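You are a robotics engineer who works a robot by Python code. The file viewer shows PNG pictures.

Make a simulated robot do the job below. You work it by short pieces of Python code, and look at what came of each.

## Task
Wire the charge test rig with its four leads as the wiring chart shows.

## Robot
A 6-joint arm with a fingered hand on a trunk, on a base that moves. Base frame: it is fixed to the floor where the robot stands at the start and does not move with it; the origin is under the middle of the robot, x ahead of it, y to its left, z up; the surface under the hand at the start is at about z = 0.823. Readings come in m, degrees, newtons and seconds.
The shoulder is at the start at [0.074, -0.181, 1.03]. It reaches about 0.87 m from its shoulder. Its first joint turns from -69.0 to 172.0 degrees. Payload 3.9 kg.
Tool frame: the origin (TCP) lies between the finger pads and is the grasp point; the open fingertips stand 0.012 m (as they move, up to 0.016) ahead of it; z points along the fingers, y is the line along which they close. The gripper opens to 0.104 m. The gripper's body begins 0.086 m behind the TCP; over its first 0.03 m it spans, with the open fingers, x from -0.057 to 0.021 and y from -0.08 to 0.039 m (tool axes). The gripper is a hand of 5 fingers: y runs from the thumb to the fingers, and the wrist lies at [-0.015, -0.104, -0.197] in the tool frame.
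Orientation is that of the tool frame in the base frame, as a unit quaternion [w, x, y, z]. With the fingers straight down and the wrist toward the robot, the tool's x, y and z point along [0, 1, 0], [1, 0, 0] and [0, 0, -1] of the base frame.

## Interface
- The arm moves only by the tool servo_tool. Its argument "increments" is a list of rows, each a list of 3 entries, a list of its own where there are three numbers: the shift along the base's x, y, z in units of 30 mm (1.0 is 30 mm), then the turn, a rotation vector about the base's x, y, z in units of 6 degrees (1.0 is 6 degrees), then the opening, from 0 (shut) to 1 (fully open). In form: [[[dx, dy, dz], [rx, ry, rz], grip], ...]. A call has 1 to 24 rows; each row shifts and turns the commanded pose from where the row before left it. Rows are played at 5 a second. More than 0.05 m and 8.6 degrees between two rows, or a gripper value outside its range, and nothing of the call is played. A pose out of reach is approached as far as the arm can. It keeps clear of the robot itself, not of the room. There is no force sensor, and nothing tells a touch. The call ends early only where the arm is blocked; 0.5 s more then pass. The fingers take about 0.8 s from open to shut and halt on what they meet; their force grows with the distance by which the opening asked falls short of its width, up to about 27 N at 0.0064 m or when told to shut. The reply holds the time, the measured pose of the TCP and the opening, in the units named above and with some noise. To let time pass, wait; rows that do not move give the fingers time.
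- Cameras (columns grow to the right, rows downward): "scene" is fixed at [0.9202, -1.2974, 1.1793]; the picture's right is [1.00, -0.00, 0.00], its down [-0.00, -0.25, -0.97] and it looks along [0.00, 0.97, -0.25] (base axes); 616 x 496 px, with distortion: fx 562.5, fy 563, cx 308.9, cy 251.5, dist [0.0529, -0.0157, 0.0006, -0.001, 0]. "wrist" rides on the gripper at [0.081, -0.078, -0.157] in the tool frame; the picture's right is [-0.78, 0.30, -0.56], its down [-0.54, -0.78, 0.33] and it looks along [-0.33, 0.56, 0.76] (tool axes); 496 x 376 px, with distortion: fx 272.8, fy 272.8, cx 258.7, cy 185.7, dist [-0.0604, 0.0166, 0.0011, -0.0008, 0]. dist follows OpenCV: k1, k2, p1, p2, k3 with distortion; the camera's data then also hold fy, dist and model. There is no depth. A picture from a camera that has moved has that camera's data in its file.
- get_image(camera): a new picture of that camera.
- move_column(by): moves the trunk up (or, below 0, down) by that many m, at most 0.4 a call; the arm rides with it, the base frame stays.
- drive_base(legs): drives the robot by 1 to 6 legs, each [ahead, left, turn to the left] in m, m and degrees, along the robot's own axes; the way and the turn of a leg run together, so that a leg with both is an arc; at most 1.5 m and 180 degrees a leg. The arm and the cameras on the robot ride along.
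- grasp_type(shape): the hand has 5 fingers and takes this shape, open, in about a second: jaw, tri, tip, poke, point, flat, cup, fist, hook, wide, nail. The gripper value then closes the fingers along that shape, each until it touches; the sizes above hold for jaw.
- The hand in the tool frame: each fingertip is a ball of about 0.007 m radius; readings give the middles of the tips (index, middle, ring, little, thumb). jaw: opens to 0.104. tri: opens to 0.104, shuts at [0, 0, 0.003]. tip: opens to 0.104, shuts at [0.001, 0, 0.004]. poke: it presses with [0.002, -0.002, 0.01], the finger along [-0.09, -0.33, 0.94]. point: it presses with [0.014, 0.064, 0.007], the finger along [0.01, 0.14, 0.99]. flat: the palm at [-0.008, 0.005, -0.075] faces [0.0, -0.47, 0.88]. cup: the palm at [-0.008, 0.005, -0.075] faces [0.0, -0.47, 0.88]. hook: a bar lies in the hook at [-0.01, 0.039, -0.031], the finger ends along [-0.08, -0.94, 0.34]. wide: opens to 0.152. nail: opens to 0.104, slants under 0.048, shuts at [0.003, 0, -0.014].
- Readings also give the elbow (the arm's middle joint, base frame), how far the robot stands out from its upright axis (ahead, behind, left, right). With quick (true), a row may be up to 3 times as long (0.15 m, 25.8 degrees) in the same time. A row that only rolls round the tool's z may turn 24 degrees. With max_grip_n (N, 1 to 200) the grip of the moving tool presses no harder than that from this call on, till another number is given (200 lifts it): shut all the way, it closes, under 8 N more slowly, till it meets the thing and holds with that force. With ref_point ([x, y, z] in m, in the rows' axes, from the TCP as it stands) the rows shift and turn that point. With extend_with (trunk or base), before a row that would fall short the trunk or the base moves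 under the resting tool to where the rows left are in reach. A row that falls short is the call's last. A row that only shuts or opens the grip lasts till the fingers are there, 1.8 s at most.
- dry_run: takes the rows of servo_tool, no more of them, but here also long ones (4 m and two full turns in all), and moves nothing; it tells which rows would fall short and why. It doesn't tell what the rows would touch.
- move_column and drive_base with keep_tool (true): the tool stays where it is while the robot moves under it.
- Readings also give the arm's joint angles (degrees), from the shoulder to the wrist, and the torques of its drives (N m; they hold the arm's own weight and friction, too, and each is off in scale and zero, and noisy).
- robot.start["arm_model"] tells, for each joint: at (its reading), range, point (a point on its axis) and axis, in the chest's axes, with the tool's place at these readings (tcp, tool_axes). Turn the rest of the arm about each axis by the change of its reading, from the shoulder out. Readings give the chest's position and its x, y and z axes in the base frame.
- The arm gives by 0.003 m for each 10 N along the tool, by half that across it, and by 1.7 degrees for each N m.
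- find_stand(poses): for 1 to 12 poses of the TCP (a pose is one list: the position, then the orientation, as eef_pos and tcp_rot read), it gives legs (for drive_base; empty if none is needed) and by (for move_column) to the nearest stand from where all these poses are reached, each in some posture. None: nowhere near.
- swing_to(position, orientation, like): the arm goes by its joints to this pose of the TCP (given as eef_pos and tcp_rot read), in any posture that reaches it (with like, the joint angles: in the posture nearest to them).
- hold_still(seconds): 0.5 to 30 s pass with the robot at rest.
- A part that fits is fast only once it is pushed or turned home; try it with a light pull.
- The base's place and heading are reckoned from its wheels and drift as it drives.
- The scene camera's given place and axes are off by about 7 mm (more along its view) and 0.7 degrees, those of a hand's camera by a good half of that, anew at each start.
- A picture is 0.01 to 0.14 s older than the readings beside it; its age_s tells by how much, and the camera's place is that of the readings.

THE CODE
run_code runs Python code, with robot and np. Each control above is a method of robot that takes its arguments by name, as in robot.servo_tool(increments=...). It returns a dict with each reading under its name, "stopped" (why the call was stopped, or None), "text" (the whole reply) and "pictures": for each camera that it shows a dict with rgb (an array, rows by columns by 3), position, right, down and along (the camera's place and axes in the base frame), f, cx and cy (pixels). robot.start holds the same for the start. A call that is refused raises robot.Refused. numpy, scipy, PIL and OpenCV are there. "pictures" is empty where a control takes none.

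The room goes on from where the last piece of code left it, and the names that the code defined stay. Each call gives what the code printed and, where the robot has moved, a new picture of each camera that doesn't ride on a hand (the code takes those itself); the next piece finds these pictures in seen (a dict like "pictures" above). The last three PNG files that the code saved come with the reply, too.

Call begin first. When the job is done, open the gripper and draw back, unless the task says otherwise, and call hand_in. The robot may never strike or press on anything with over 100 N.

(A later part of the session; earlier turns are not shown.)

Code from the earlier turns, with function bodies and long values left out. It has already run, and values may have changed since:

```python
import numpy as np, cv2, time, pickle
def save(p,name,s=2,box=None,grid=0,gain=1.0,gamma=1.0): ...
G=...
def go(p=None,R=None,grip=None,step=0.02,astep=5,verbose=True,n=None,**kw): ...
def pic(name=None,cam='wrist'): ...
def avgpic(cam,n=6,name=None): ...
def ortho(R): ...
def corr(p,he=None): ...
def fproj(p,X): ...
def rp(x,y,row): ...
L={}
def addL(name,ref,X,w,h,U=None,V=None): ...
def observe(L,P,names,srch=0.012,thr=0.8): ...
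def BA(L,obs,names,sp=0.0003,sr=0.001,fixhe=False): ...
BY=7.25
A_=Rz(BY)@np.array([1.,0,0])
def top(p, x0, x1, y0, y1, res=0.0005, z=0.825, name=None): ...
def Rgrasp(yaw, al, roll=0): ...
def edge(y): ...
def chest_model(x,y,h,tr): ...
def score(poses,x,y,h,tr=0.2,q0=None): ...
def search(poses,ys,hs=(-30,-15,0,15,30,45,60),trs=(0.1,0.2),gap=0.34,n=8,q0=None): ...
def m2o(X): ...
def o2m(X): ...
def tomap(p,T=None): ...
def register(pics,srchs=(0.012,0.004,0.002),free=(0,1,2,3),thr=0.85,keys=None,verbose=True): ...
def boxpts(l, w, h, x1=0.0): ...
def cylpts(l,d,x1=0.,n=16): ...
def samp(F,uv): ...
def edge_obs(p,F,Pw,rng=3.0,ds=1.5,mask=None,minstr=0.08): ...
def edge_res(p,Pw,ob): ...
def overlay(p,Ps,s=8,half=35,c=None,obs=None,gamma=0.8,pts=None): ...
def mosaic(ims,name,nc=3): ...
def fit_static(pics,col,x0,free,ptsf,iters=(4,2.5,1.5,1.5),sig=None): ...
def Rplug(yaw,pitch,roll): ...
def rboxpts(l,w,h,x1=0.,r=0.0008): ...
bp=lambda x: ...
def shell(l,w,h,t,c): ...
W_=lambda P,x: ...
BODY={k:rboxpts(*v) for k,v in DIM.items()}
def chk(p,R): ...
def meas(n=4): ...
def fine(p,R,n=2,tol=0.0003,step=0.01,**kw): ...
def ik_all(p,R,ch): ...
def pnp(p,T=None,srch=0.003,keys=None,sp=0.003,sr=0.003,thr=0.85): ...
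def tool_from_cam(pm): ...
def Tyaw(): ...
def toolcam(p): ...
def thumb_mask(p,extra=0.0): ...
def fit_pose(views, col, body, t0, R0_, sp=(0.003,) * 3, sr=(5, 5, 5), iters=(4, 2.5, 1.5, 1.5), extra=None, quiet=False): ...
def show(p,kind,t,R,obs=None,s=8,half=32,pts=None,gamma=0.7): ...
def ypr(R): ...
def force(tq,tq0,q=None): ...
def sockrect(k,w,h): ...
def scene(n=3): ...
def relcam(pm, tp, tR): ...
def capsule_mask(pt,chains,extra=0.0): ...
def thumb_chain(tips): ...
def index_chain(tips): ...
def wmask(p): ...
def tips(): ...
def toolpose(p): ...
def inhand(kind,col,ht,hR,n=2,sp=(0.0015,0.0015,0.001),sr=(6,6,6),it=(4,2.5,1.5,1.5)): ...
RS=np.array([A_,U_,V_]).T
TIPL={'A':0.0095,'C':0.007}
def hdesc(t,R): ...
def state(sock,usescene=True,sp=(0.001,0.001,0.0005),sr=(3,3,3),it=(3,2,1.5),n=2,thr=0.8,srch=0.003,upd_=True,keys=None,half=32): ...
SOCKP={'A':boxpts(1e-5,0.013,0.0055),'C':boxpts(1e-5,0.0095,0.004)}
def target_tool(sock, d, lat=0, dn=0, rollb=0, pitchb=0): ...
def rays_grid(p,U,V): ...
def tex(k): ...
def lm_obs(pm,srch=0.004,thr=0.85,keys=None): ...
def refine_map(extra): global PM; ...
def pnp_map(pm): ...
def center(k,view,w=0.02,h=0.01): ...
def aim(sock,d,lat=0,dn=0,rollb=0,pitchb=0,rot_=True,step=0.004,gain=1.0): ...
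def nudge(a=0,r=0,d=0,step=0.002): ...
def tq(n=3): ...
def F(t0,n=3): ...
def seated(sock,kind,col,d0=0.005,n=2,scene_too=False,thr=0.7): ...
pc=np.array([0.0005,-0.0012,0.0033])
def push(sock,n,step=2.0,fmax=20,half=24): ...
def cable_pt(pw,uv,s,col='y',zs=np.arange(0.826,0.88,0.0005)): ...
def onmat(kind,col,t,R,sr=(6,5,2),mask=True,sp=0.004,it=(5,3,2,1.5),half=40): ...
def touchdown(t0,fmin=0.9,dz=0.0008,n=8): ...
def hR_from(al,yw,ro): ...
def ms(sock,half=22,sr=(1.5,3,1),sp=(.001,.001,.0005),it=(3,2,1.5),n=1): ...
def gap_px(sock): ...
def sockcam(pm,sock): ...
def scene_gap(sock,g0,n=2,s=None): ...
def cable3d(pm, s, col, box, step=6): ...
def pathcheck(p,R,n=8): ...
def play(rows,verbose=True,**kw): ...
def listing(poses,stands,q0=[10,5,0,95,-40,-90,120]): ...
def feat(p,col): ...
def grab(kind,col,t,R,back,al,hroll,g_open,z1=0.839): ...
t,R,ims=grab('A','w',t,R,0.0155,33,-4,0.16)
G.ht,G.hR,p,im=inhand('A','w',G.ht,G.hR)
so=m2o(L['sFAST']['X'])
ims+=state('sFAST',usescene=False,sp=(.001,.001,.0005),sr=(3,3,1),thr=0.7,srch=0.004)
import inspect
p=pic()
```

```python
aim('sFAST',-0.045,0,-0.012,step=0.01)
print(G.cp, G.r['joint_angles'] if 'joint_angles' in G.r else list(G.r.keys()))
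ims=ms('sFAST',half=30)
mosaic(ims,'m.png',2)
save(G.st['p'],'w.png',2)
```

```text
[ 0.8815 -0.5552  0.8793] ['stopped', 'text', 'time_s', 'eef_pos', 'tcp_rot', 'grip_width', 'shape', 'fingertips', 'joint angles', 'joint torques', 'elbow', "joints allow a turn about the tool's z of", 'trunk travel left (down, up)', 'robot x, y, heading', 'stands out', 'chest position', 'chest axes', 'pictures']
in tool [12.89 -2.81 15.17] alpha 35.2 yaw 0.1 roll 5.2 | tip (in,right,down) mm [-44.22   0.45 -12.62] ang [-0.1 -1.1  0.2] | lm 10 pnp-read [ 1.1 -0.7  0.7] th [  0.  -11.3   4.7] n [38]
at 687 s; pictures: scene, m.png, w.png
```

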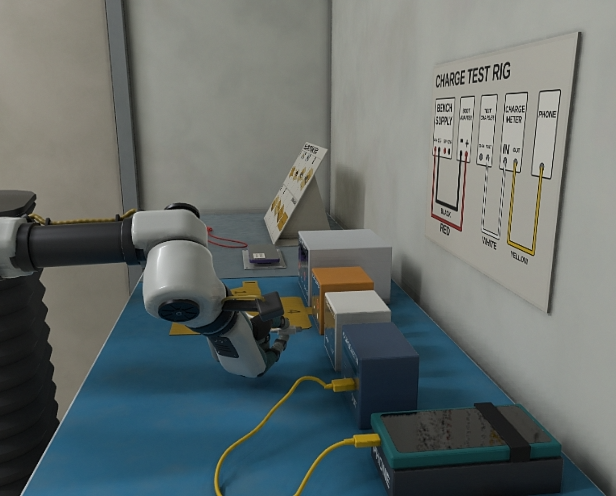

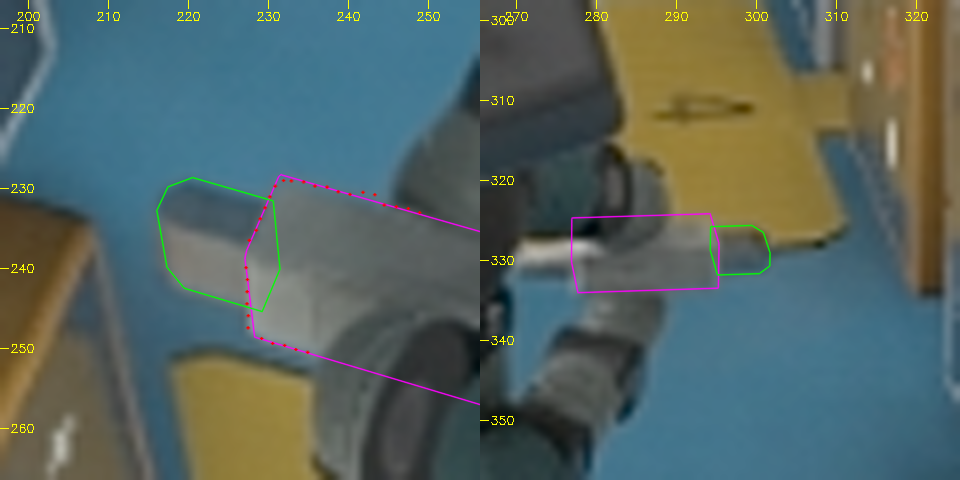

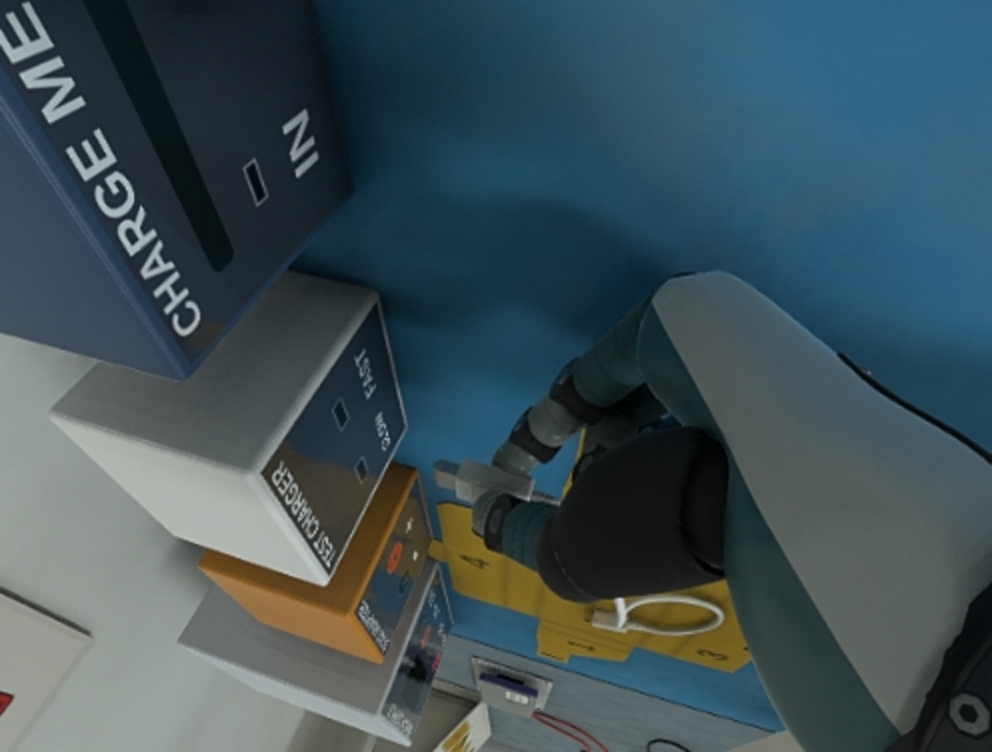

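```python
aim('sFAST',-0.014,0,-0.005,step=0.006)
print(G.cp, G.r['joint angles'])
ims=ms('sFAST',half=30,n=2)
t0=tq(4)
aim('sFAST',-0.010,0,0.0,step=0.002)
print(F(t0))
ims+=ms('sFAST',half=30,n=2)
mosaic(ims,'m.png',2)
save(G.st['p'],'w.png',2)
```

```text
[ 0.9115 -0.551   0.8712] [23.5, 46.2, 0.0, 63.7, 86.1, -69.3, 108.7]
in tool [13.   -3.04 14.83] alpha 35.2 yaw -0.4 roll 5.5 | tip (in,right,down) mm [-14.37  -0.23  -5.21] ang [0.3 0.8 0. ] | lm 9 pnp-read [ 0.5  0.3 -0. ] th [  0.  -11.3   4.7] n [38]
[-0.1  0.1 -0.1]
in tool [13.14 -3.16 14.61] alpha 35.0 yaw -0.9 roll 5.0 | tip (in,right,down) mm [-10.54   1.54  -0.95] ang [-0.6  0.7  0.3] | lm 9 pnp-read [ 0.3 -1.7 -1. ] th [  0.  -11.3   4.7] n [38]
at 693 s; pictures: scene, m.png, w.png
```

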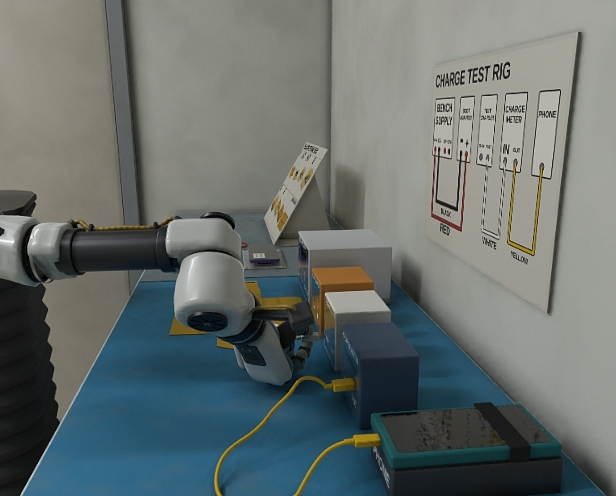

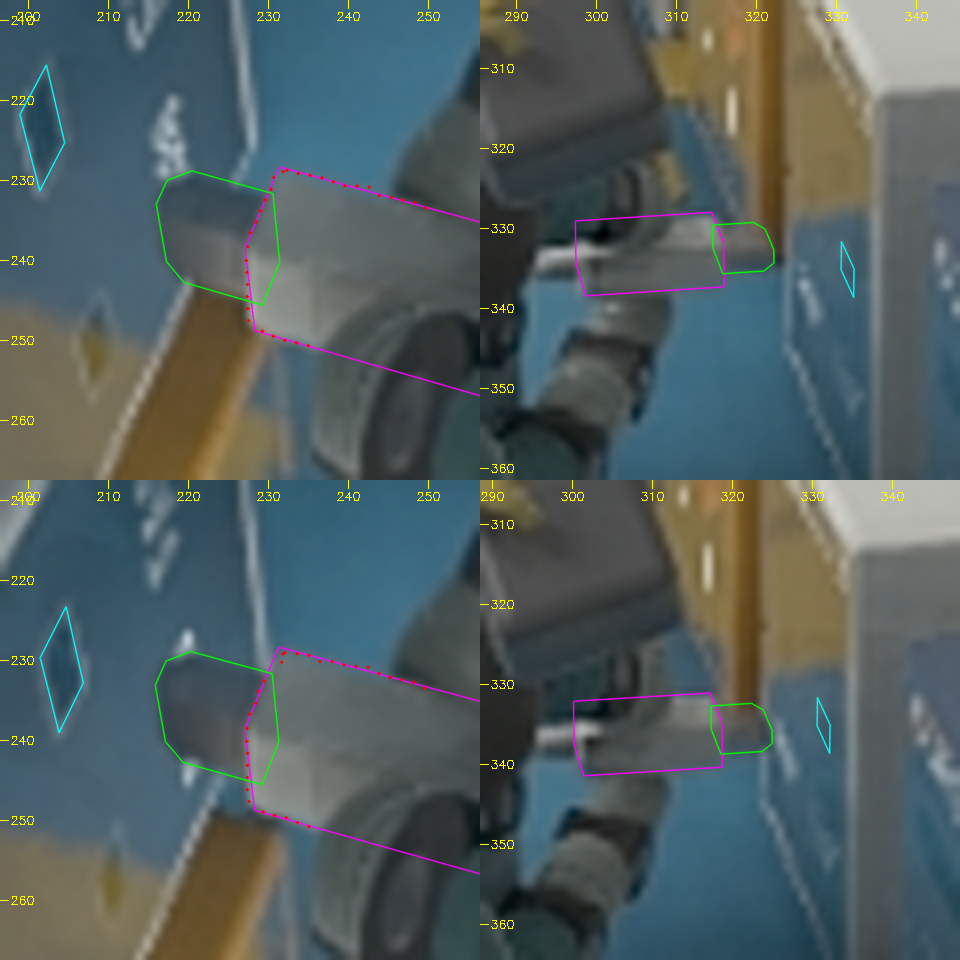

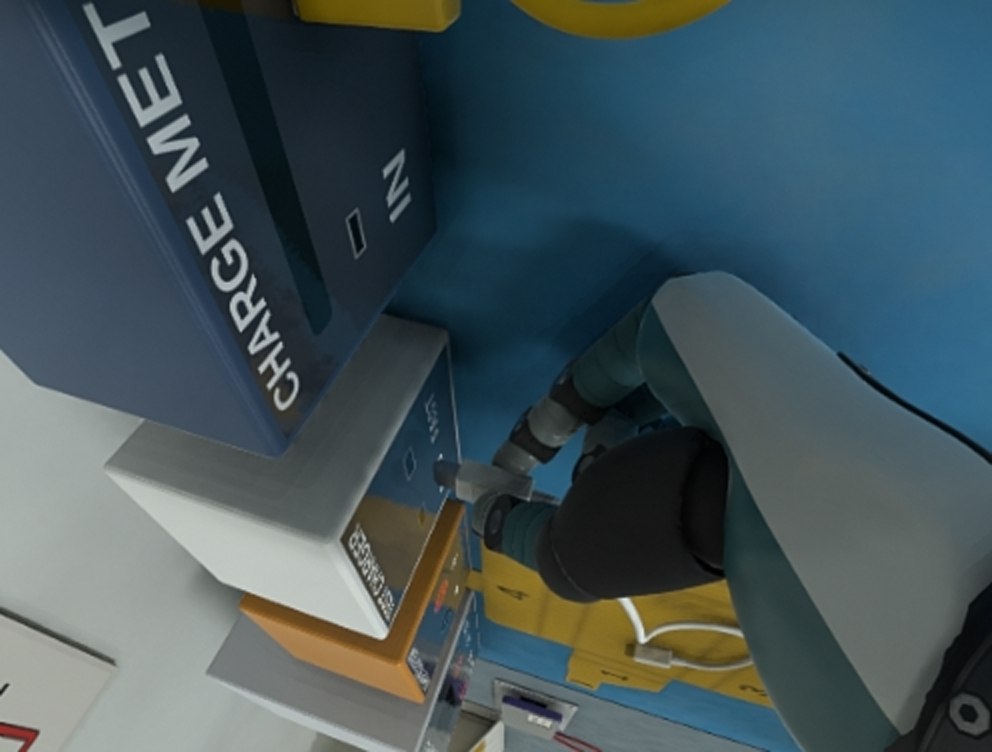

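```python
for i in range(3):
    ims=state('sFAST',usescene=2 if i<2 else False,thr=0.65,half=24,n=3,sr=(1.5,3,1),srch=0.004)
    if i==0: ims0=ims
    print(gap_px('sFAST'))
mosaic(ims0+ims,'m.png',2)
```

```text
in tool [13.18 -3.24 14.51] alpha 34.8 yaw -1.3 roll 4.5 | tip (in,right,down) mm [-10.57   1.66  -1.12] ang [-1.1  1.1  0.5] | lm 9 pnp-read [ 0.3 -1.7 -1. ] th [  0.  -11.3   4.7] n [38, 16]
[-10.06  -0.    -0.26]
in tool [13.26 -3.31 14.31] alpha 34.7 yaw -1.3 roll 4.5 | tip (in,right,down) mm [-10.62   1.88  -1.2 ] ang [-1.1  1.1  0.5] | lm 9 pnp-read [ 0.3 -1.7 -1. ] th [  0.  -11.3   4.7] n [38, 16]
[-10.04  -0.    -0.23]
in tool [13.41 -3.42 14.08] alpha 34.3 yaw -1.2 roll 4.4 | tip (in,right,down) mm [-10.63   2.2   -1.33] ang [-1.2  1.1  0.9] | lm 9 pnp-read [ 0.3 -1.7 -1. ] th [  0.  -11.3   4.7] n [38]
[-9.95  0.   -0.2 ]
at 693 s; pictures: m.png
```

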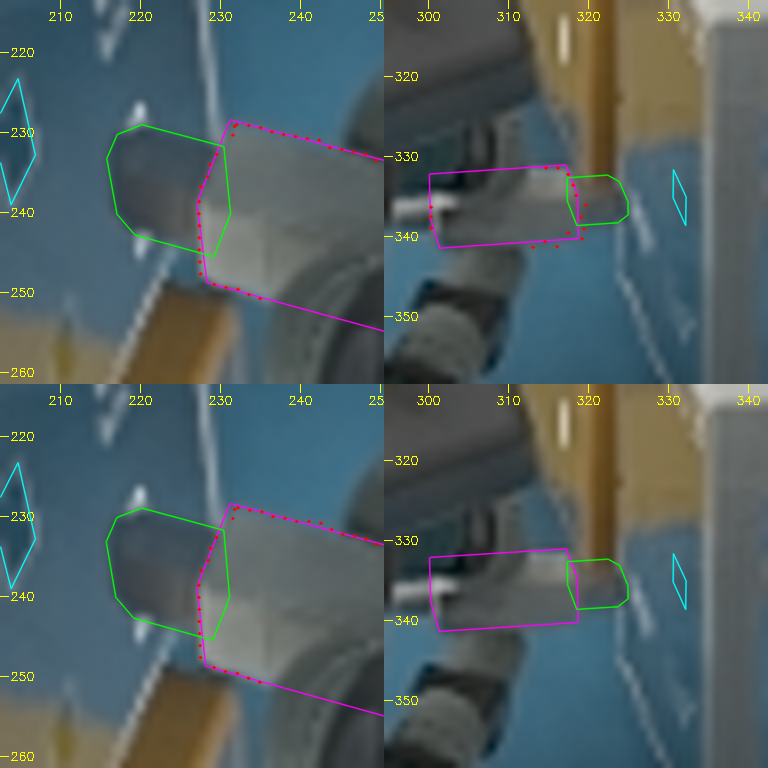

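```python
for i in range(4):
    r=robot.hold_still(seconds=0.5)
    print(np.round(RS.T@(np.array(r['eef_pos'])-G.cp)*1e3,1), np.array(r['fingertips'])[[0,4]].ravel()*1e3, r['grip_width'])
print(pc)
p=G.st['p']; pm,ob,dx=pnp(p,srch=0.004,thr=0.65,sp=0.0012,sr=0.002)
print([(o[0],np.round(o[1]-fproj(pm,L[o[0]]['X'][None])[0],2),np.round(o[2],2)) for o in ob], dx)
```

```text
[ 0.9  0.1 -0.5] [  0.6   8.5   5.2   0.  -11.3   4.7] 0.0007
[ 0.9  0.1 -0.5] [  0.6   8.5   5.2   0.  -11.3   4.7] 0.0007
[ 0.9  0.1 -0.4] [  0.6   8.5   5.2  -0.1 -11.1   3.8] 0.0007
[ 0.9  0.1 -0.5] [  0.6   8.5   5.2  -0.1 -11.1   3.8] 0.0007
[ 0.0005 -0.0012  0.0033]
[('sSLOW', array([ 0.02, -0.1 ]), np.float64(0.86)), ('sFAST', array([0.06, 0.08]), np.float64(0.81)), ('tFAST', array([0.07, 0.2 ]), np.float64(0.88)), ('tTEST', array([-0.05, -0.  ]), np.float64(0.89)), ('tGER', array([-0.03,  0.07]), np.float64(0.9)), ('sIN', array([-0.01, -0.08]), np.float64(0.9)), ('tIN', array([-0.07,  0.05]), np.float64(0.97)), ('tCHA', array([ 0.03, -0.03]), np.float64(0.93)), ('bplus', array([ 0.  , -0.12]), np.float64(0.88))] [-0.0001  0.0018  0.0007 -0.0001 -0.0026  0.0008]
at 695 s; pictures: scene
```

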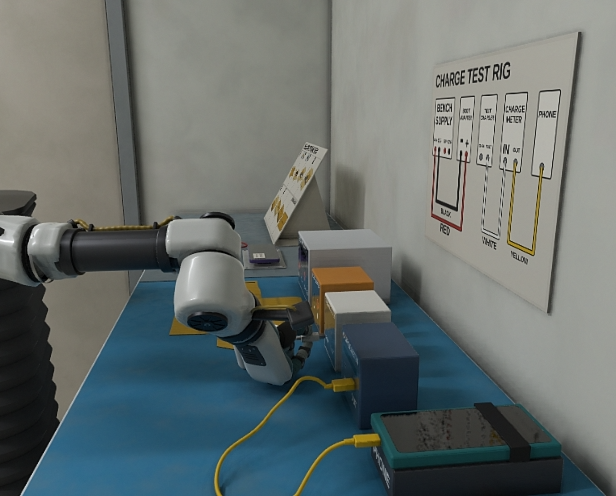

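```python
print(G.cp)
def tipest(n=2,ht=None,hR=None,sock='sFAST',thr=0.65):
    p=avgpic('wrist',n); pm,ob,dx=pnp(p,srch=0.004,thr=thr,sp=0.0012,sr=0.002); tp,tR=tool_from_cam(pm)
    tr,Rr=toolpose(tomap(corr(p))) if False else toolpose(p)
    ht=G.ht if ht is None else ht; hR=G.hR if hR is None else hR
    tl=ht+hR[:,0]*TIPL[G.kind]
    e=RS.T@(tp+tR@tl-L[sock]['X']); er=RS.T@(o2m(tr+Rr@tl)-L[sock]['X']); ec=RS.T@(o2m(G.cp+G.cR@tl)-L[sock]['X'])
    print('pnp',np.round(e*1e3,2),'read',np.round(er*1e3,2),'cmd',np.round(ec*1e3,2),len(ob))
    G.st=dict(p=p,pm=pm,tp=tp,tR=tR,tip=tp+tR@tl,e=e)
    return e
G.ht=np.array([13.0,-2.9,15.1])*1e-3
tipest()
for d in [(-4,0,-4),(0,0,-3),(2,0,3),(2,0,4)]:
    nudge(*d); tipest()
```

```text
[ 0.9159 -0.5507  0.8664]
pnp [-10.37   1.19  -0.75] read [-10.65   2.86   0.24] cmd [-9.91  0.94 -0.62] 9
pnp [-13.71   0.84  -4.42] read [-13.72   0.78  -5.4 ] cmd [-13.91   0.94  -4.62] 9
pnp [-14.47   1.16  -8.22] read [-14.47   1.17  -9.58] cmd [-13.91   0.94  -7.62] 10
pnp [-12.52   0.48  -4.5 ] read [-11.29   1.8   -3.97] cmd [-11.91   0.94  -4.62] 9
pnp [-9.99  0.4   0.01] read [-10.44   0.94  -0.3 ] cmd [-9.91  0.94 -0.62] 9
at 699 s; pictures: scene
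```

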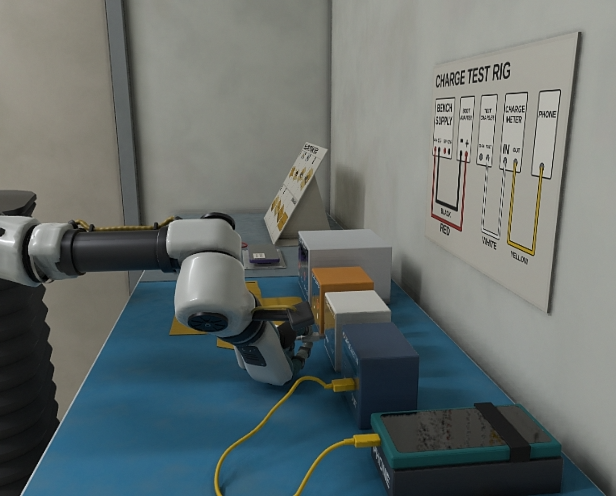

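```python
t0=tq(4)
aim('sFAST',-0.004,0,0,rot_=False,step=0.002); e=tipest(); print(gap_px('sFAST'))
aim('sFAST',-0.0015,0,0,rot_=False,step=0.002); e=tipest(); print(gap_px('sFAST'),F(t0))
h0,R0_=G.ht.copy(),G.hR.copy()
ims=ms('sFAST',half=22,sp=(.0003,.0003,.0002)); 
mosaic(ims,'m.png',2)
```

```text
pnp [-4.1   0.22 -0.04] read [-3.76  0.35 -1.37] cmd [-3.92  0.54 -0.63] 9
[-4.04  0.    0.07]
pnp [-1.17  0.42 -0.6 ] read [-1.33 -0.07 -2.31] cmd [-1.31  0.32 -0.59] 8
[-1.05 -0.   -0.38] [-0.3  0.4 -0.1]
in tool [13.07 -2.77 15.04] alpha 35.1 yaw -0.8 roll 4.3 | tip (in,right,down) mm [-1.02  0.28 -0.36] ang [-1.2  0.6  0.2] | lm 8 pnp-read [0.5 0.3 1.5] th [  0.9 -10.5   4.2] n [35]
at 704 s; pictures: scene, m.png
```

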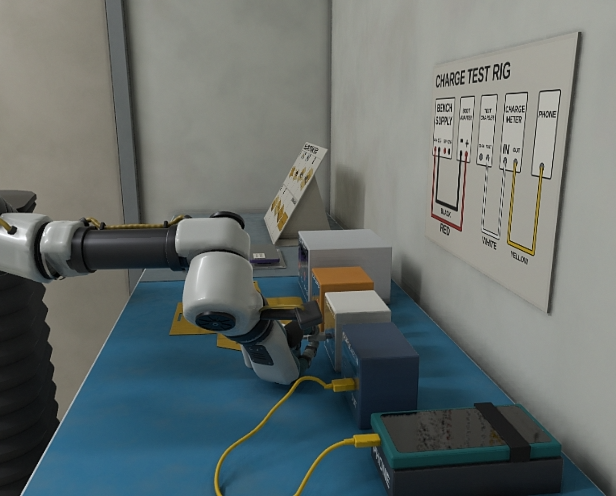

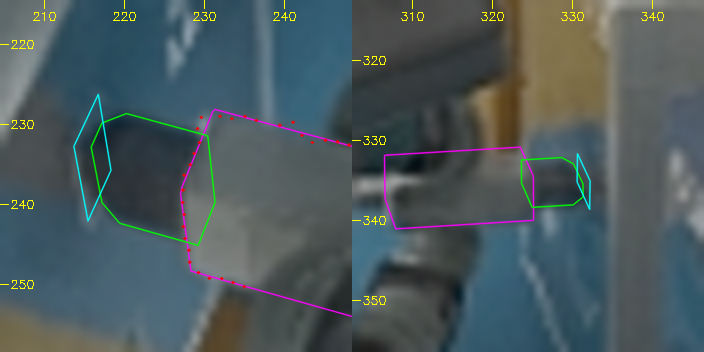

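```python
t0=tq(4)
nudge(0,-0.2,0.3)
allims=[]
for i in range(4):
    nudge(1.4); f=F(t0,2); print(i,f)
    ims=ms('sFAST',half=22,sp=(.0006,.0003,.0003)); allims+=ims[:1]
    if abs(f[0])>6: break
mosaic(allims+ims[1:],'m.png',3)
```

```text
0 [-0.1  0.1 -0.2]
in tool [12.74 -3.01 14.99] alpha 35.2 yaw -1.2 roll 4.0 | tip (in,right,down) mm [ 0.36  0.18 -0.31] ang [-1.6  1.   0. ] | lm 8 pnp-read [ 1.1 -0.9  1.5] th [  1.2 -10.3   4.3] n [37]
1 [-2.8 -0.1  0.4]
in tool [12.51 -2.67 14.72] alpha 36.5 yaw 1.3 roll 3.6 | tip (in,right,down) mm [0.77 0.28 0.86] ang [-1.9 -1.8 -1.1] | lm 8 pnp-read [-0.1  0.7  0.3] th [  1.3 -10.8   5.1] n [37]
2 [-4.1  0.1  0. ]
in tool [11.7  -2.74 14.54] alpha 37.2 yaw -1.4 roll 4.2 | tip (in,right,down) mm [0.92 0.08 0.28] ang [-1.3  0.9 -2.1] | lm 8 pnp-read [ 0.2 -0.1 -0.3] th [  0.  -10.2   3.5] n [34]
3 [-4.7  0.4  0.2]
in tool [11.65 -3.01 14.56] alpha 37.4 yaw 1.9 roll 4.0 | tip (in,right,down) mm [ 2.13 -0.21  1.07] ang [-1.5 -2.5 -2.1] | lm 8 pnp-read [ 0.3 -0.3 -0.4] th [ -0.8 -11.2   3.6] n [37]
at 713 s; pictures: scene, m.png
```

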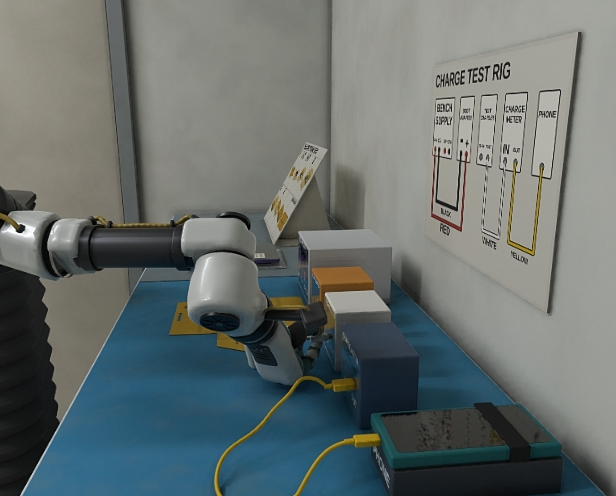

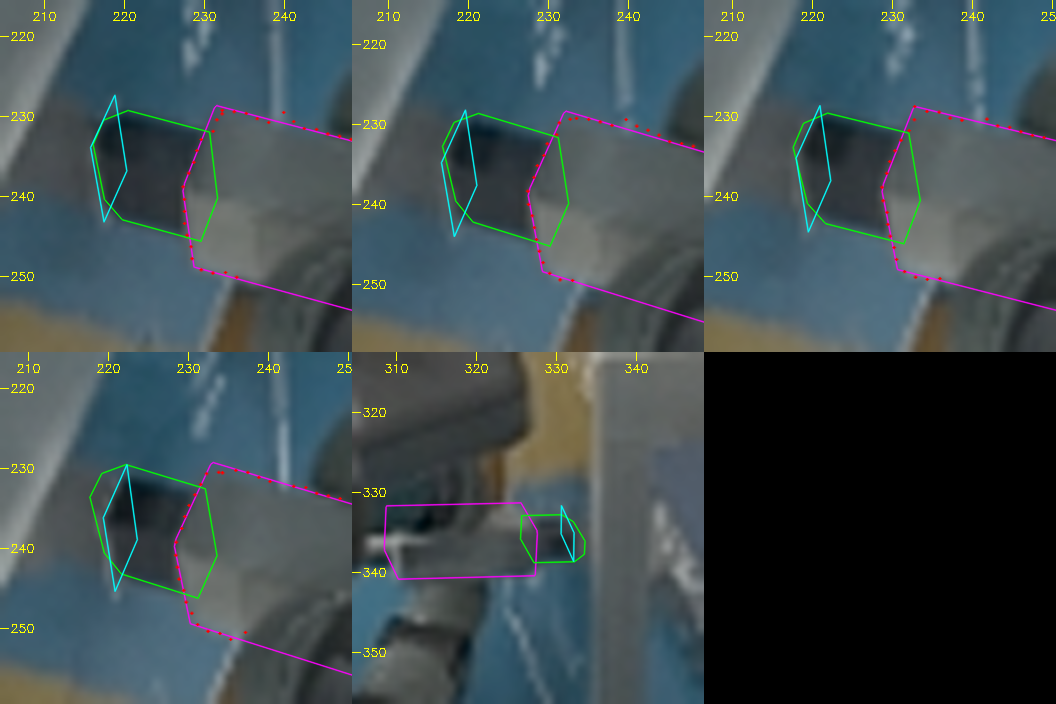

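```python
go(G.cp,grip=0,max_grip_n=10,verbose=False)
allims=[]
for i in range(4):
    nudge(1.5,-0.4,0); f=F(t0,2); print(i,f)
    ims=ms('sFAST',half=22,sp=(.0006,.0003,.0003),sr=(1.5,1.5,1)); allims+=ims[:1]
    if abs(f[0])>10: break
mosaic(allims+ims[1:],'m.png',3)
```

```text
0 [-6.4  0.8 -0.3]
in tool [11.93 -2.59 14.3 ] alpha 38.2 yaw 1.4 roll 4.8 | tip (in,right,down) mm [2.2  0.24 1.07] ang [-0.7 -2.2 -2.8] | lm 8 pnp-read [ 0.  -0.3 -0.5] th [ 1.3 -9.6  4.2] n [33]
1 [-8.4  1.7 -0.6]
in tool [11.38 -2.8  14.29] alpha 38.2 yaw 1.6 roll 5.2 | tip (in,right,down) mm [ 2.53 -0.32  1.1 ] ang [-0.3 -2.4 -2.9] | lm 8 pnp-read [ 0.1 -0.4 -0.8] th [  1.  -11.1   3.6] n [33]
2 [-10.8   2.3  -0.5]
in tool [10.9  -2.8  14.19] alpha 38.8 yaw 1.4 roll 6.6 | tip (in,right,down) mm [ 2.83 -0.35  0.74] ang [ 1.1 -2.3 -3.5] | lm 8 pnp-read [0.4 0.5 0.1] th [-0.4 -9.5  4.2] n [36]
at 718 s; pictures: scene, m.png
```

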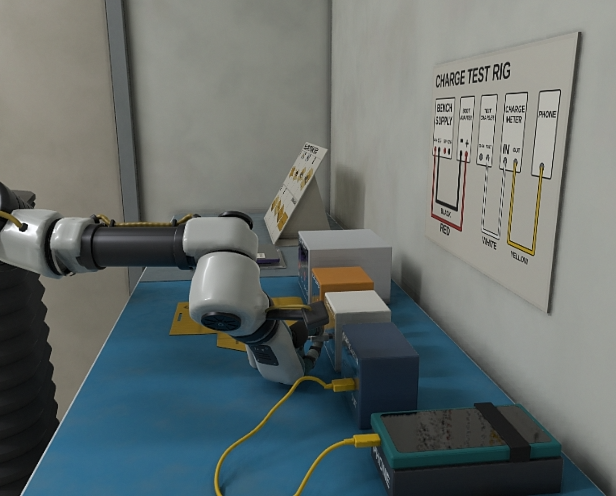

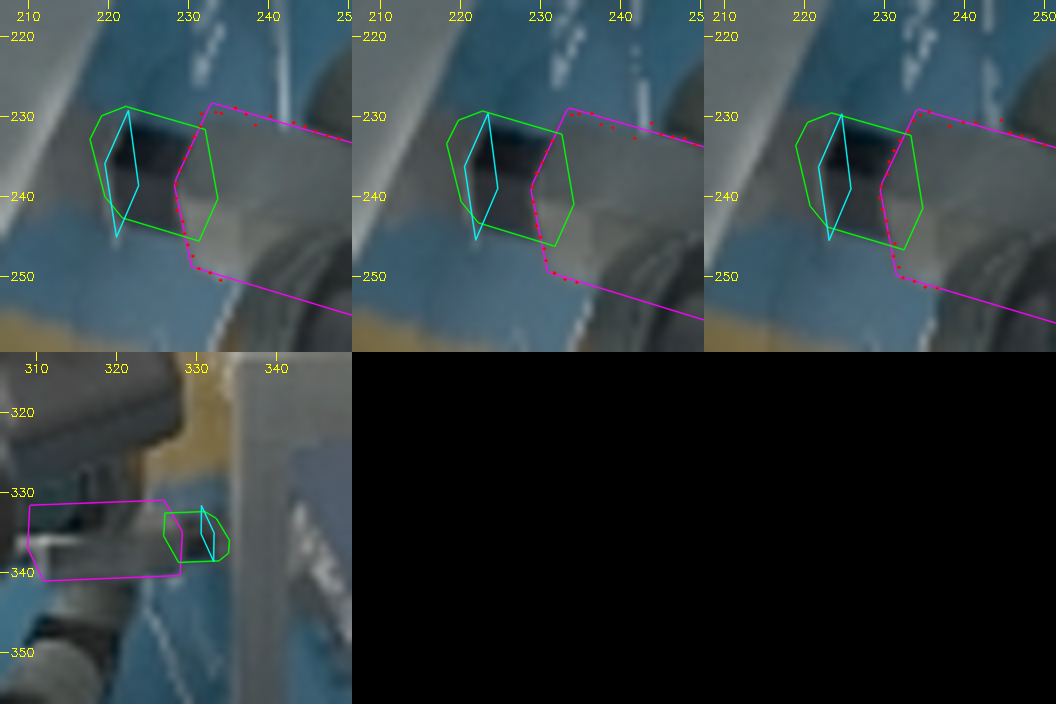

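```python
go(G.cp,grip=0,max_grip_n=15,verbose=False)
print(F(t0,2)); allims=ms('sFAST',half=22,sp=(.0006,.0003,.0003),sr=(1.5,1.5,1))[:1]
for i in range(3):
    nudge(1.5,0,-0.2); f=F(t0,2); print(i,f)
    ims=ms('sFAST',half=22,sp=(.0006,.0003,.0003),sr=(1.5,1.5,1)); allims+=ims[:1]
    if abs(f[0])>14: break
mosaic(allims+ims[1:],'m.png',3)
```

```text
[-8.2  2.2 -1. ]
in tool [10.16 -2.34 13.86] alpha 38.5 yaw 0.4 roll 7.6 | tip (in,right,down) mm [ 3.93 -0.75  0.59] ang [ 2.2 -1.1 -3.2] | lm 8 pnp-read [-0.9 -0.9  0.9] th [  0.1 -10.2   2.2] n [33]
0 [-9.4  2.5 -1.5]
in tool [ 9.98 -2.28 13.65] alpha 38.9 yaw 1.9 roll 8.6 | tip (in,right,down) mm [ 4.01 -0.5   0.79] ang [ 3.  -2.6 -3.4] | lm 7 pnp-read [-0.9 -1.   0.8] th [  0.1 -10.2   2.2] n [32]
1 [-11.    2.6  -1.8]
in tool [ 9.89 -2.12 13.52] alpha 38.8 yaw 3.9 roll 9.2 | tip (in,right,down) mm [4.58 0.08 1.34] ang [ 3.6 -4.6 -3.1] | lm 7 pnp-read [0.4 0.7 0.4] th [  0.1 -10.2   2.2] n [34]
2 [-12.5   3.   -2. ]
in tool [ 9.74 -2.21 13.49] alpha 38.6 yaw 3.3 roll 9.6 | tip (in,right,down) mm [5.11 0.3  1.29] ang [ 4.  -4.1 -3. ] | lm 8 pnp-read [ 0.4 -0.3  1.1] th [  0.1 -10.2   2.2] n [31]
at 724 s; pictures: scene, m.png
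```

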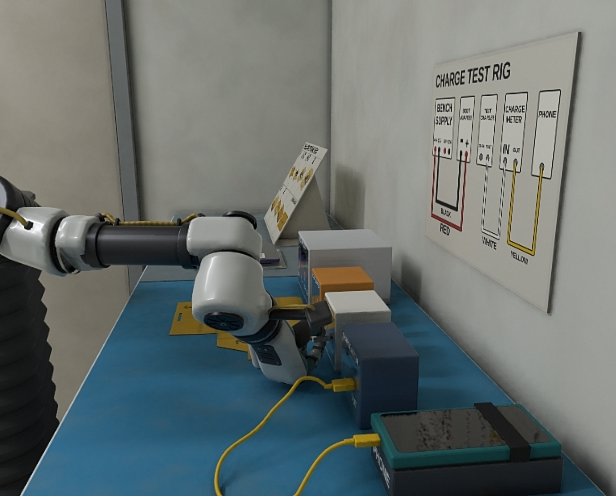

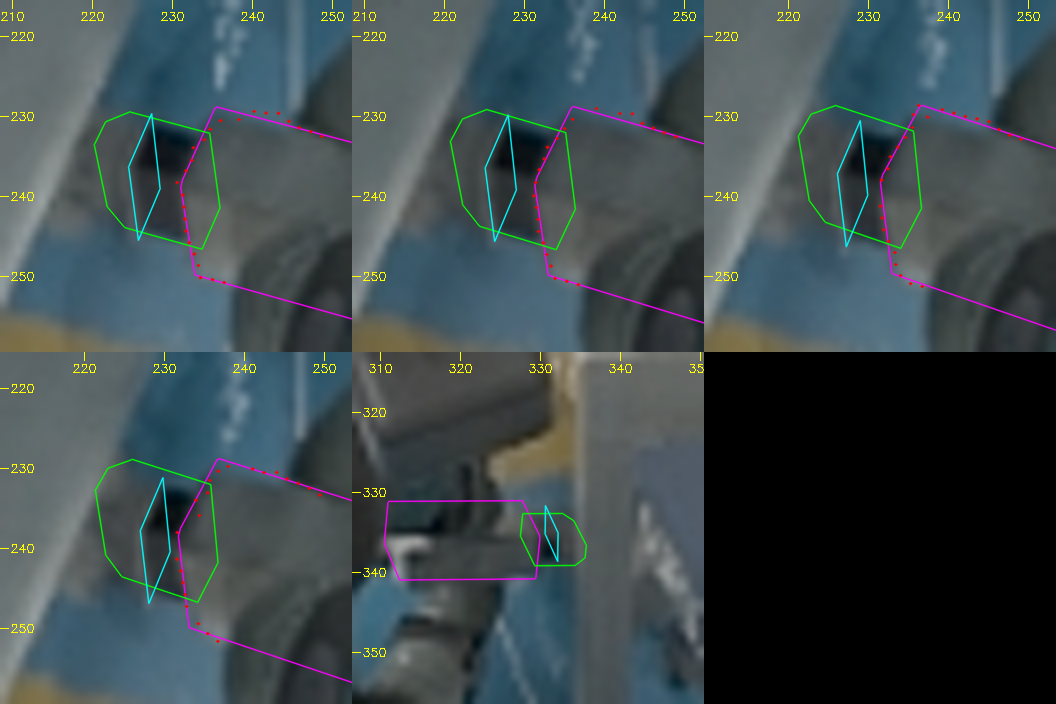

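```python
go(G.cp,grip=0,max_grip_n=19,verbose=False)
nudge(0,0.3,-1.0); print(F(t0,2)); allims=[]
for i in range(5):
    nudge(1.5,0,-0.1); f=F(t0,2); print(i,f,np.array(G.r['fingertips'])[[0,4]].ravel()*1e3)
    G.ht0,G.hR0=G.ht,G.hR
    allims.append(seated('sFAST','A','w',d0=0.006,thr=0.65))
    if abs(f[0])>16.5: break
mosaic(allims,'m.png',3)
```

```text
[-12.6   2.7  -0.9]
0 [-10.4   2.3  -0.7] [ 0.3  8.4  4.1  1.3 -9.9  3.1]
gap mm 2.44 [0.13 0.53] ang [ 5.  -2.7  2.5] lm 7 tcp [-17.    6.4   1.5]
1 [-12.4   2.2  -0.6] [ 0.3  8.4  4.1  1.3 -9.9  3.1]
gap mm 3.73 [0.11 0.53] ang [ 1.8 -3.4  2. ] lm 7 tcp [-16.8   6.    1.4]
2 [-14.9   1.8  -1.7] [ 0.3  8.4  4.1  1.3 -9.9  3.1]
gap mm 4.15 [0.1 0.5] ang [ 1.9 -4.1  0.1] lm 7 tcp [-16.4   5.8   1.8]
3 [-19.1   1.4  -2.7] [  0.3   8.4   4.1   0.3 -10.1   3.3]
gap mm 3.99 [0.04 0.28] ang [ 1.1 -1.3  1.1] lm 7 tcp [-15.9   5.9   1.8]
at 732 s; pictures: scene, m.png
```

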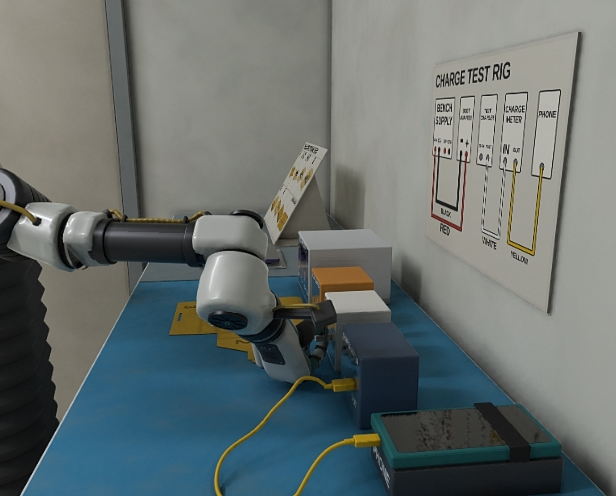

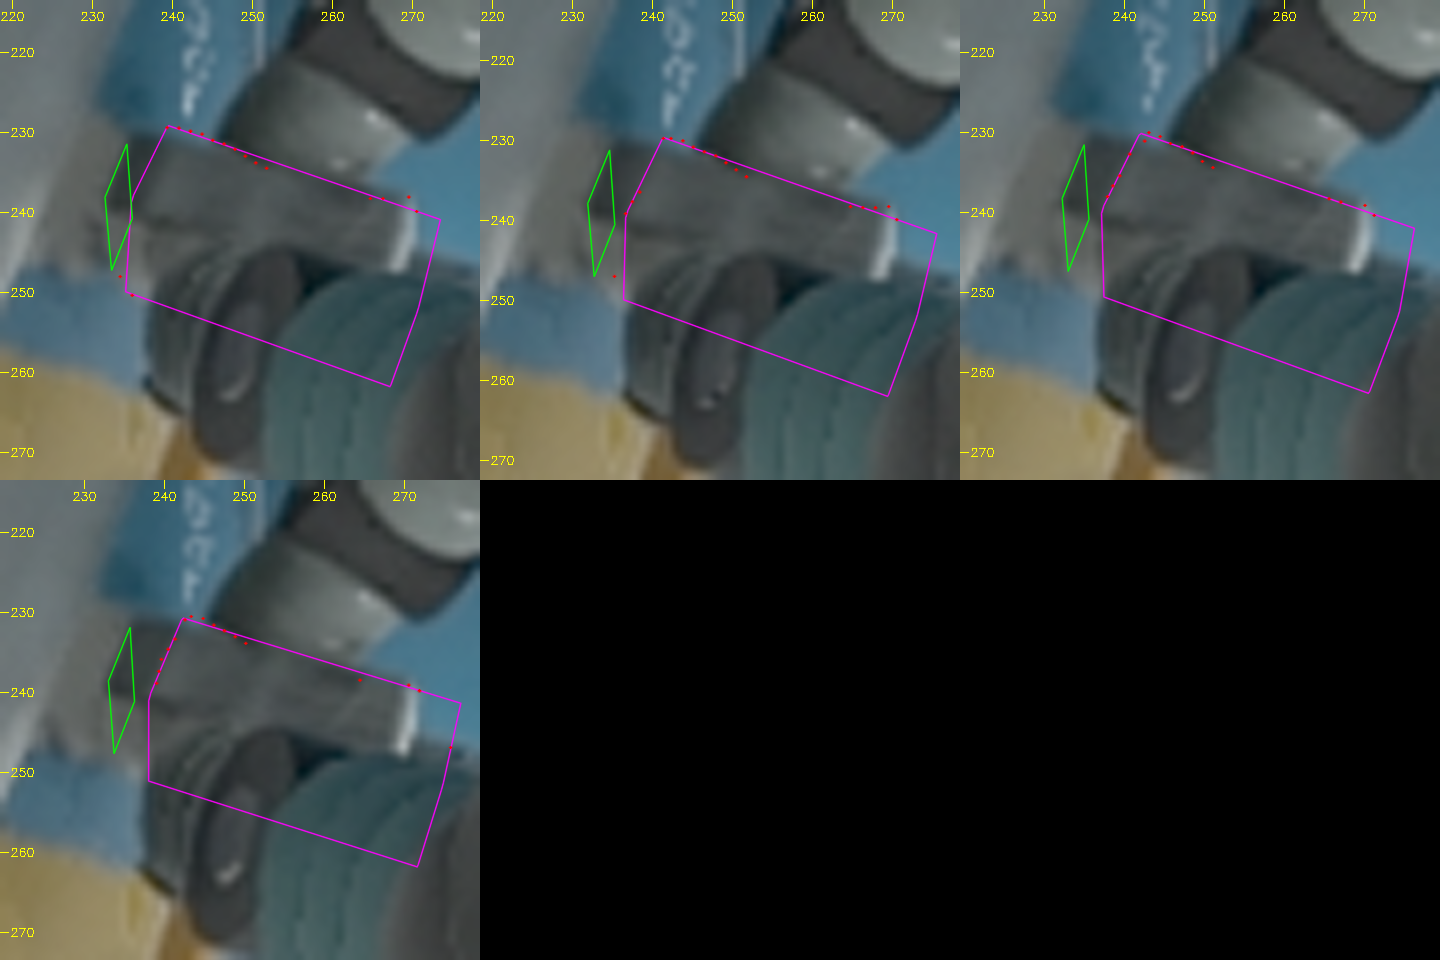

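```python
for i in range(6):
    nudge(-2.5 if i<3 else -1.5,0.2,-0.1); f=F(t0,2); print(f)
    if f[0]>-1.5: break
go(G.cp,grip=0.16,verbose=False)
nudge(-9,0,-1)
im=seated('sFAST','A','w',d0=0.009,thr=0.65)
print(scene_gap('sFAST',0)[0])
s=scene(3); q=sockcam(s,'sFAST'); 
im2=overlay(q,[BODY['A'],SOCKP['A']],10,24,c=fproj(q,np.array([[-0.012,0,0]]))[0],gamma=.6)
mosaic([im,im2],'m.png',2); save(G.st['p'],'w.png',8,[200,205,300,280],gamma=.6)
```

```text
[-13.9   0.8  -1.2]
[-8.9  0.1 -0.1]
[-5.4  0.6  0.5]
[0.  1.9 1.1]
gap mm 0.82 [-0.09 -0.17] ang [ 0.4 -5.6 -1.9] lm 7 tcp [-27.1   4.3  -0.5]
4.7
at 741 s; pictures: scene, m.png, w.png
```

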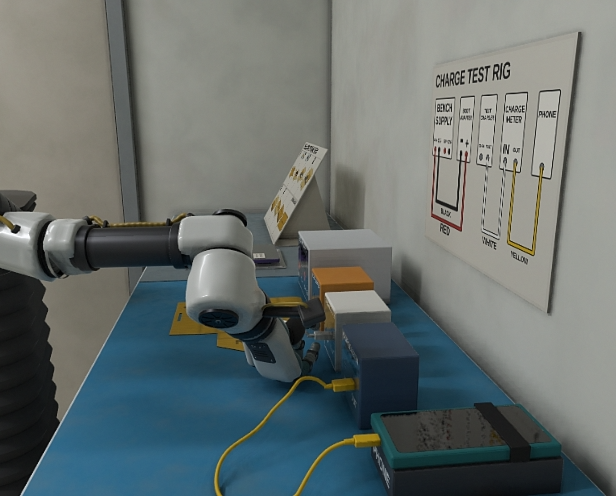

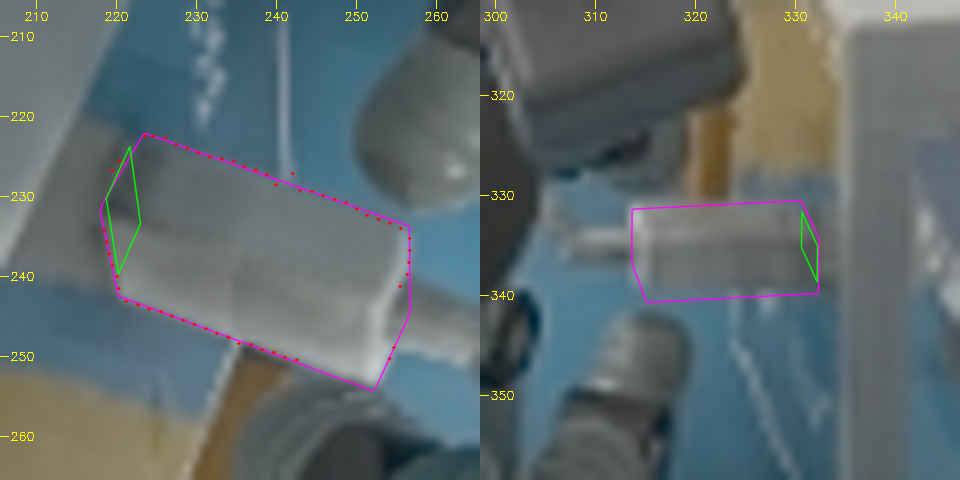

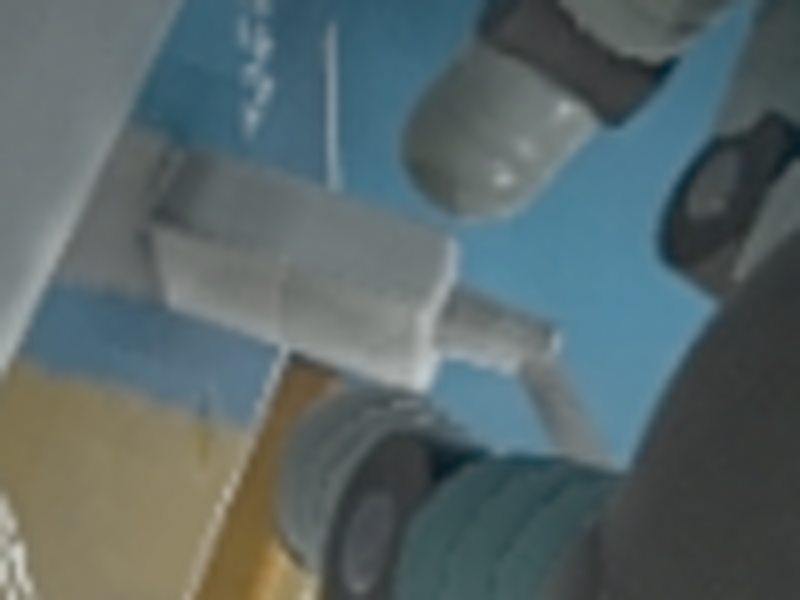

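```python
rel=G.hR.T@(pc-G.ht); print(rel*1e3)
st=G.st; pin=RS.T@(st['tp']+st['tR']@pc-L['sFAST']['X'])*1e3; print(pin)
nudge(-18.5-pin[0],-pin[1],-pin[2]); t0=tq(3)
go(G.cp,grip=0,max_grip_n=8,verbose=False); go(G.cp,grip=0,max_grip_n=18,verbose=False); print(F(t0,2))
def tcpq(sock):
    p=avgpic('wrist',1); pm,ob,dx=pnp(p,srch=0.004,thr=0.65,sp=0.0012,sr=0.002); tp,tR=tool_from_cam(pm); return np.round(RS.T@(tp-L[sock]['X'])*1e3,1)
for i in range(8):
    nudge(2,-0.15,-0.1); f=F(t0,2); print(f,tcpq('sFAST'))
    if f[0]<-15: break
for i in range(10):
    nudge(-2,0.1,0); f=F(t0,2); print(f,tcpq('sFAST'))
    if f[0]>3: break
for i in range(4):
    nudge(2); f=F(t0,2); print(f)
    if f[0]<-4: break
nudge(-2.5)
go(G.cp,grip=0.16,verbose=False)
nudge(-6,0,-1)
im=seated('sFAST','A','w',d0=0.009,thr=0.65)
s=scene(3); q=sockcam(s,'sFAST'); 
im2=overlay(q,[BODY['A'],SOCKP['A']],10,24,c=fproj(q,np.array([[-0.012,0,0]]))[0],gamma=.6)
mosaic([im,im2],'m.png',2)
```

```text
[-23.9812   1.0818   1.0194]
[-24.7341   1.7901  -1.4714]
[0.5 0.9 1.9]
[-4.3  1.2  1.5] [-20.2   3.4   1.4]
[-6.7  1.3  0.7] [-19.5   3.5   2.3]
[-9.2  1.7  1.3] [-19.3   3.6   1.9]
[-14.2   1.6   0.5] [-18.7   3.6   2.1]
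[-16.7   1.5   0.6] [-18.5   3.6   2. ]
[-13.9   0.7   1.2] [-18.8   3.6   1.9]
[-10.5   1.3   1.7] [-19.5   3.2   1.8]
[-6.6  1.2  1.3] [-20.    3.1   1.7]
[-4.1  1.7  2.4] [-20.4   2.8   1.1]
[0.  1.1 2.3] [-20.8   2.8   1. ]
[4.5 1.3 3.1] [-21.5   2.6   0.3]
[1.9 1.4 0.7]
[-3.2  1.1  1.7]
[-4.8  1.6  1.8]
gap mm 0.96 [ 0.05 -0.35] ang [-1.3 -3.4  1.1] lm 8 tcp [-25.1   2.5  -0.6]
at 774 s; pictures: scene, m.png
```

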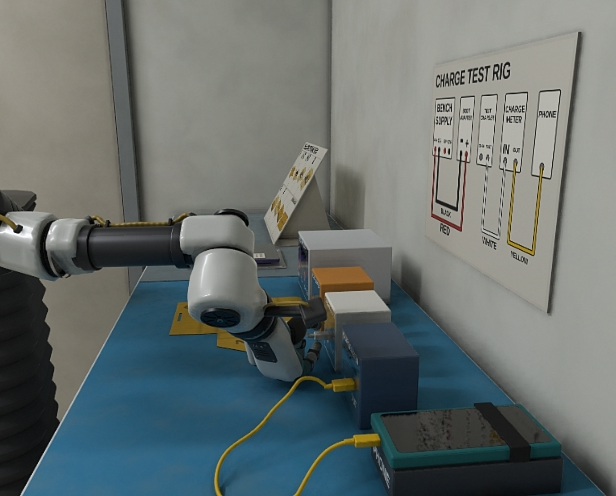

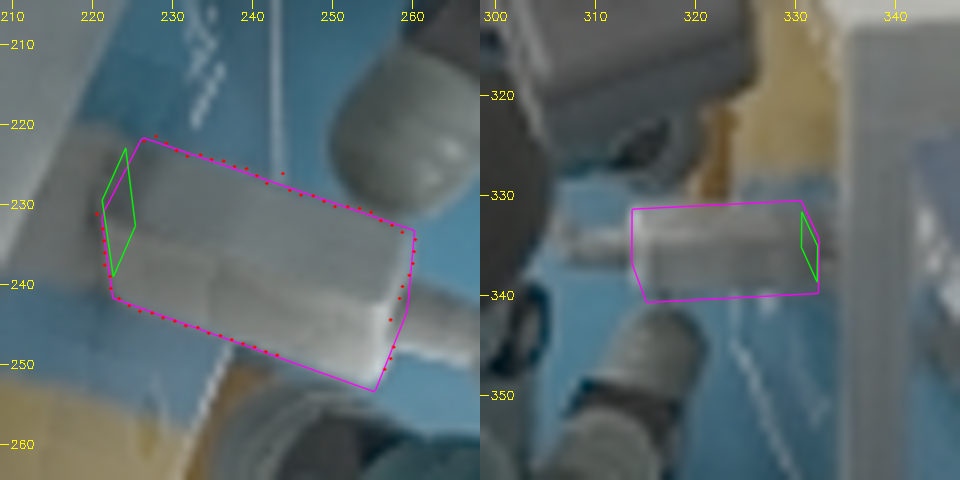

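```python
nudge(-10,20,-2,step=0.005)
p=avgpic('wrist',1); save(p,'w.png',2); print(G.r['joint angles'])
save(scene(1),'s.png',4,[180,250,420,450])
```

```text
[29.0, 45.6, 0.0, 56.0, 84.4, -72.6, 104.8]
at 775 s; pictures: scene, w.png, s.png
```

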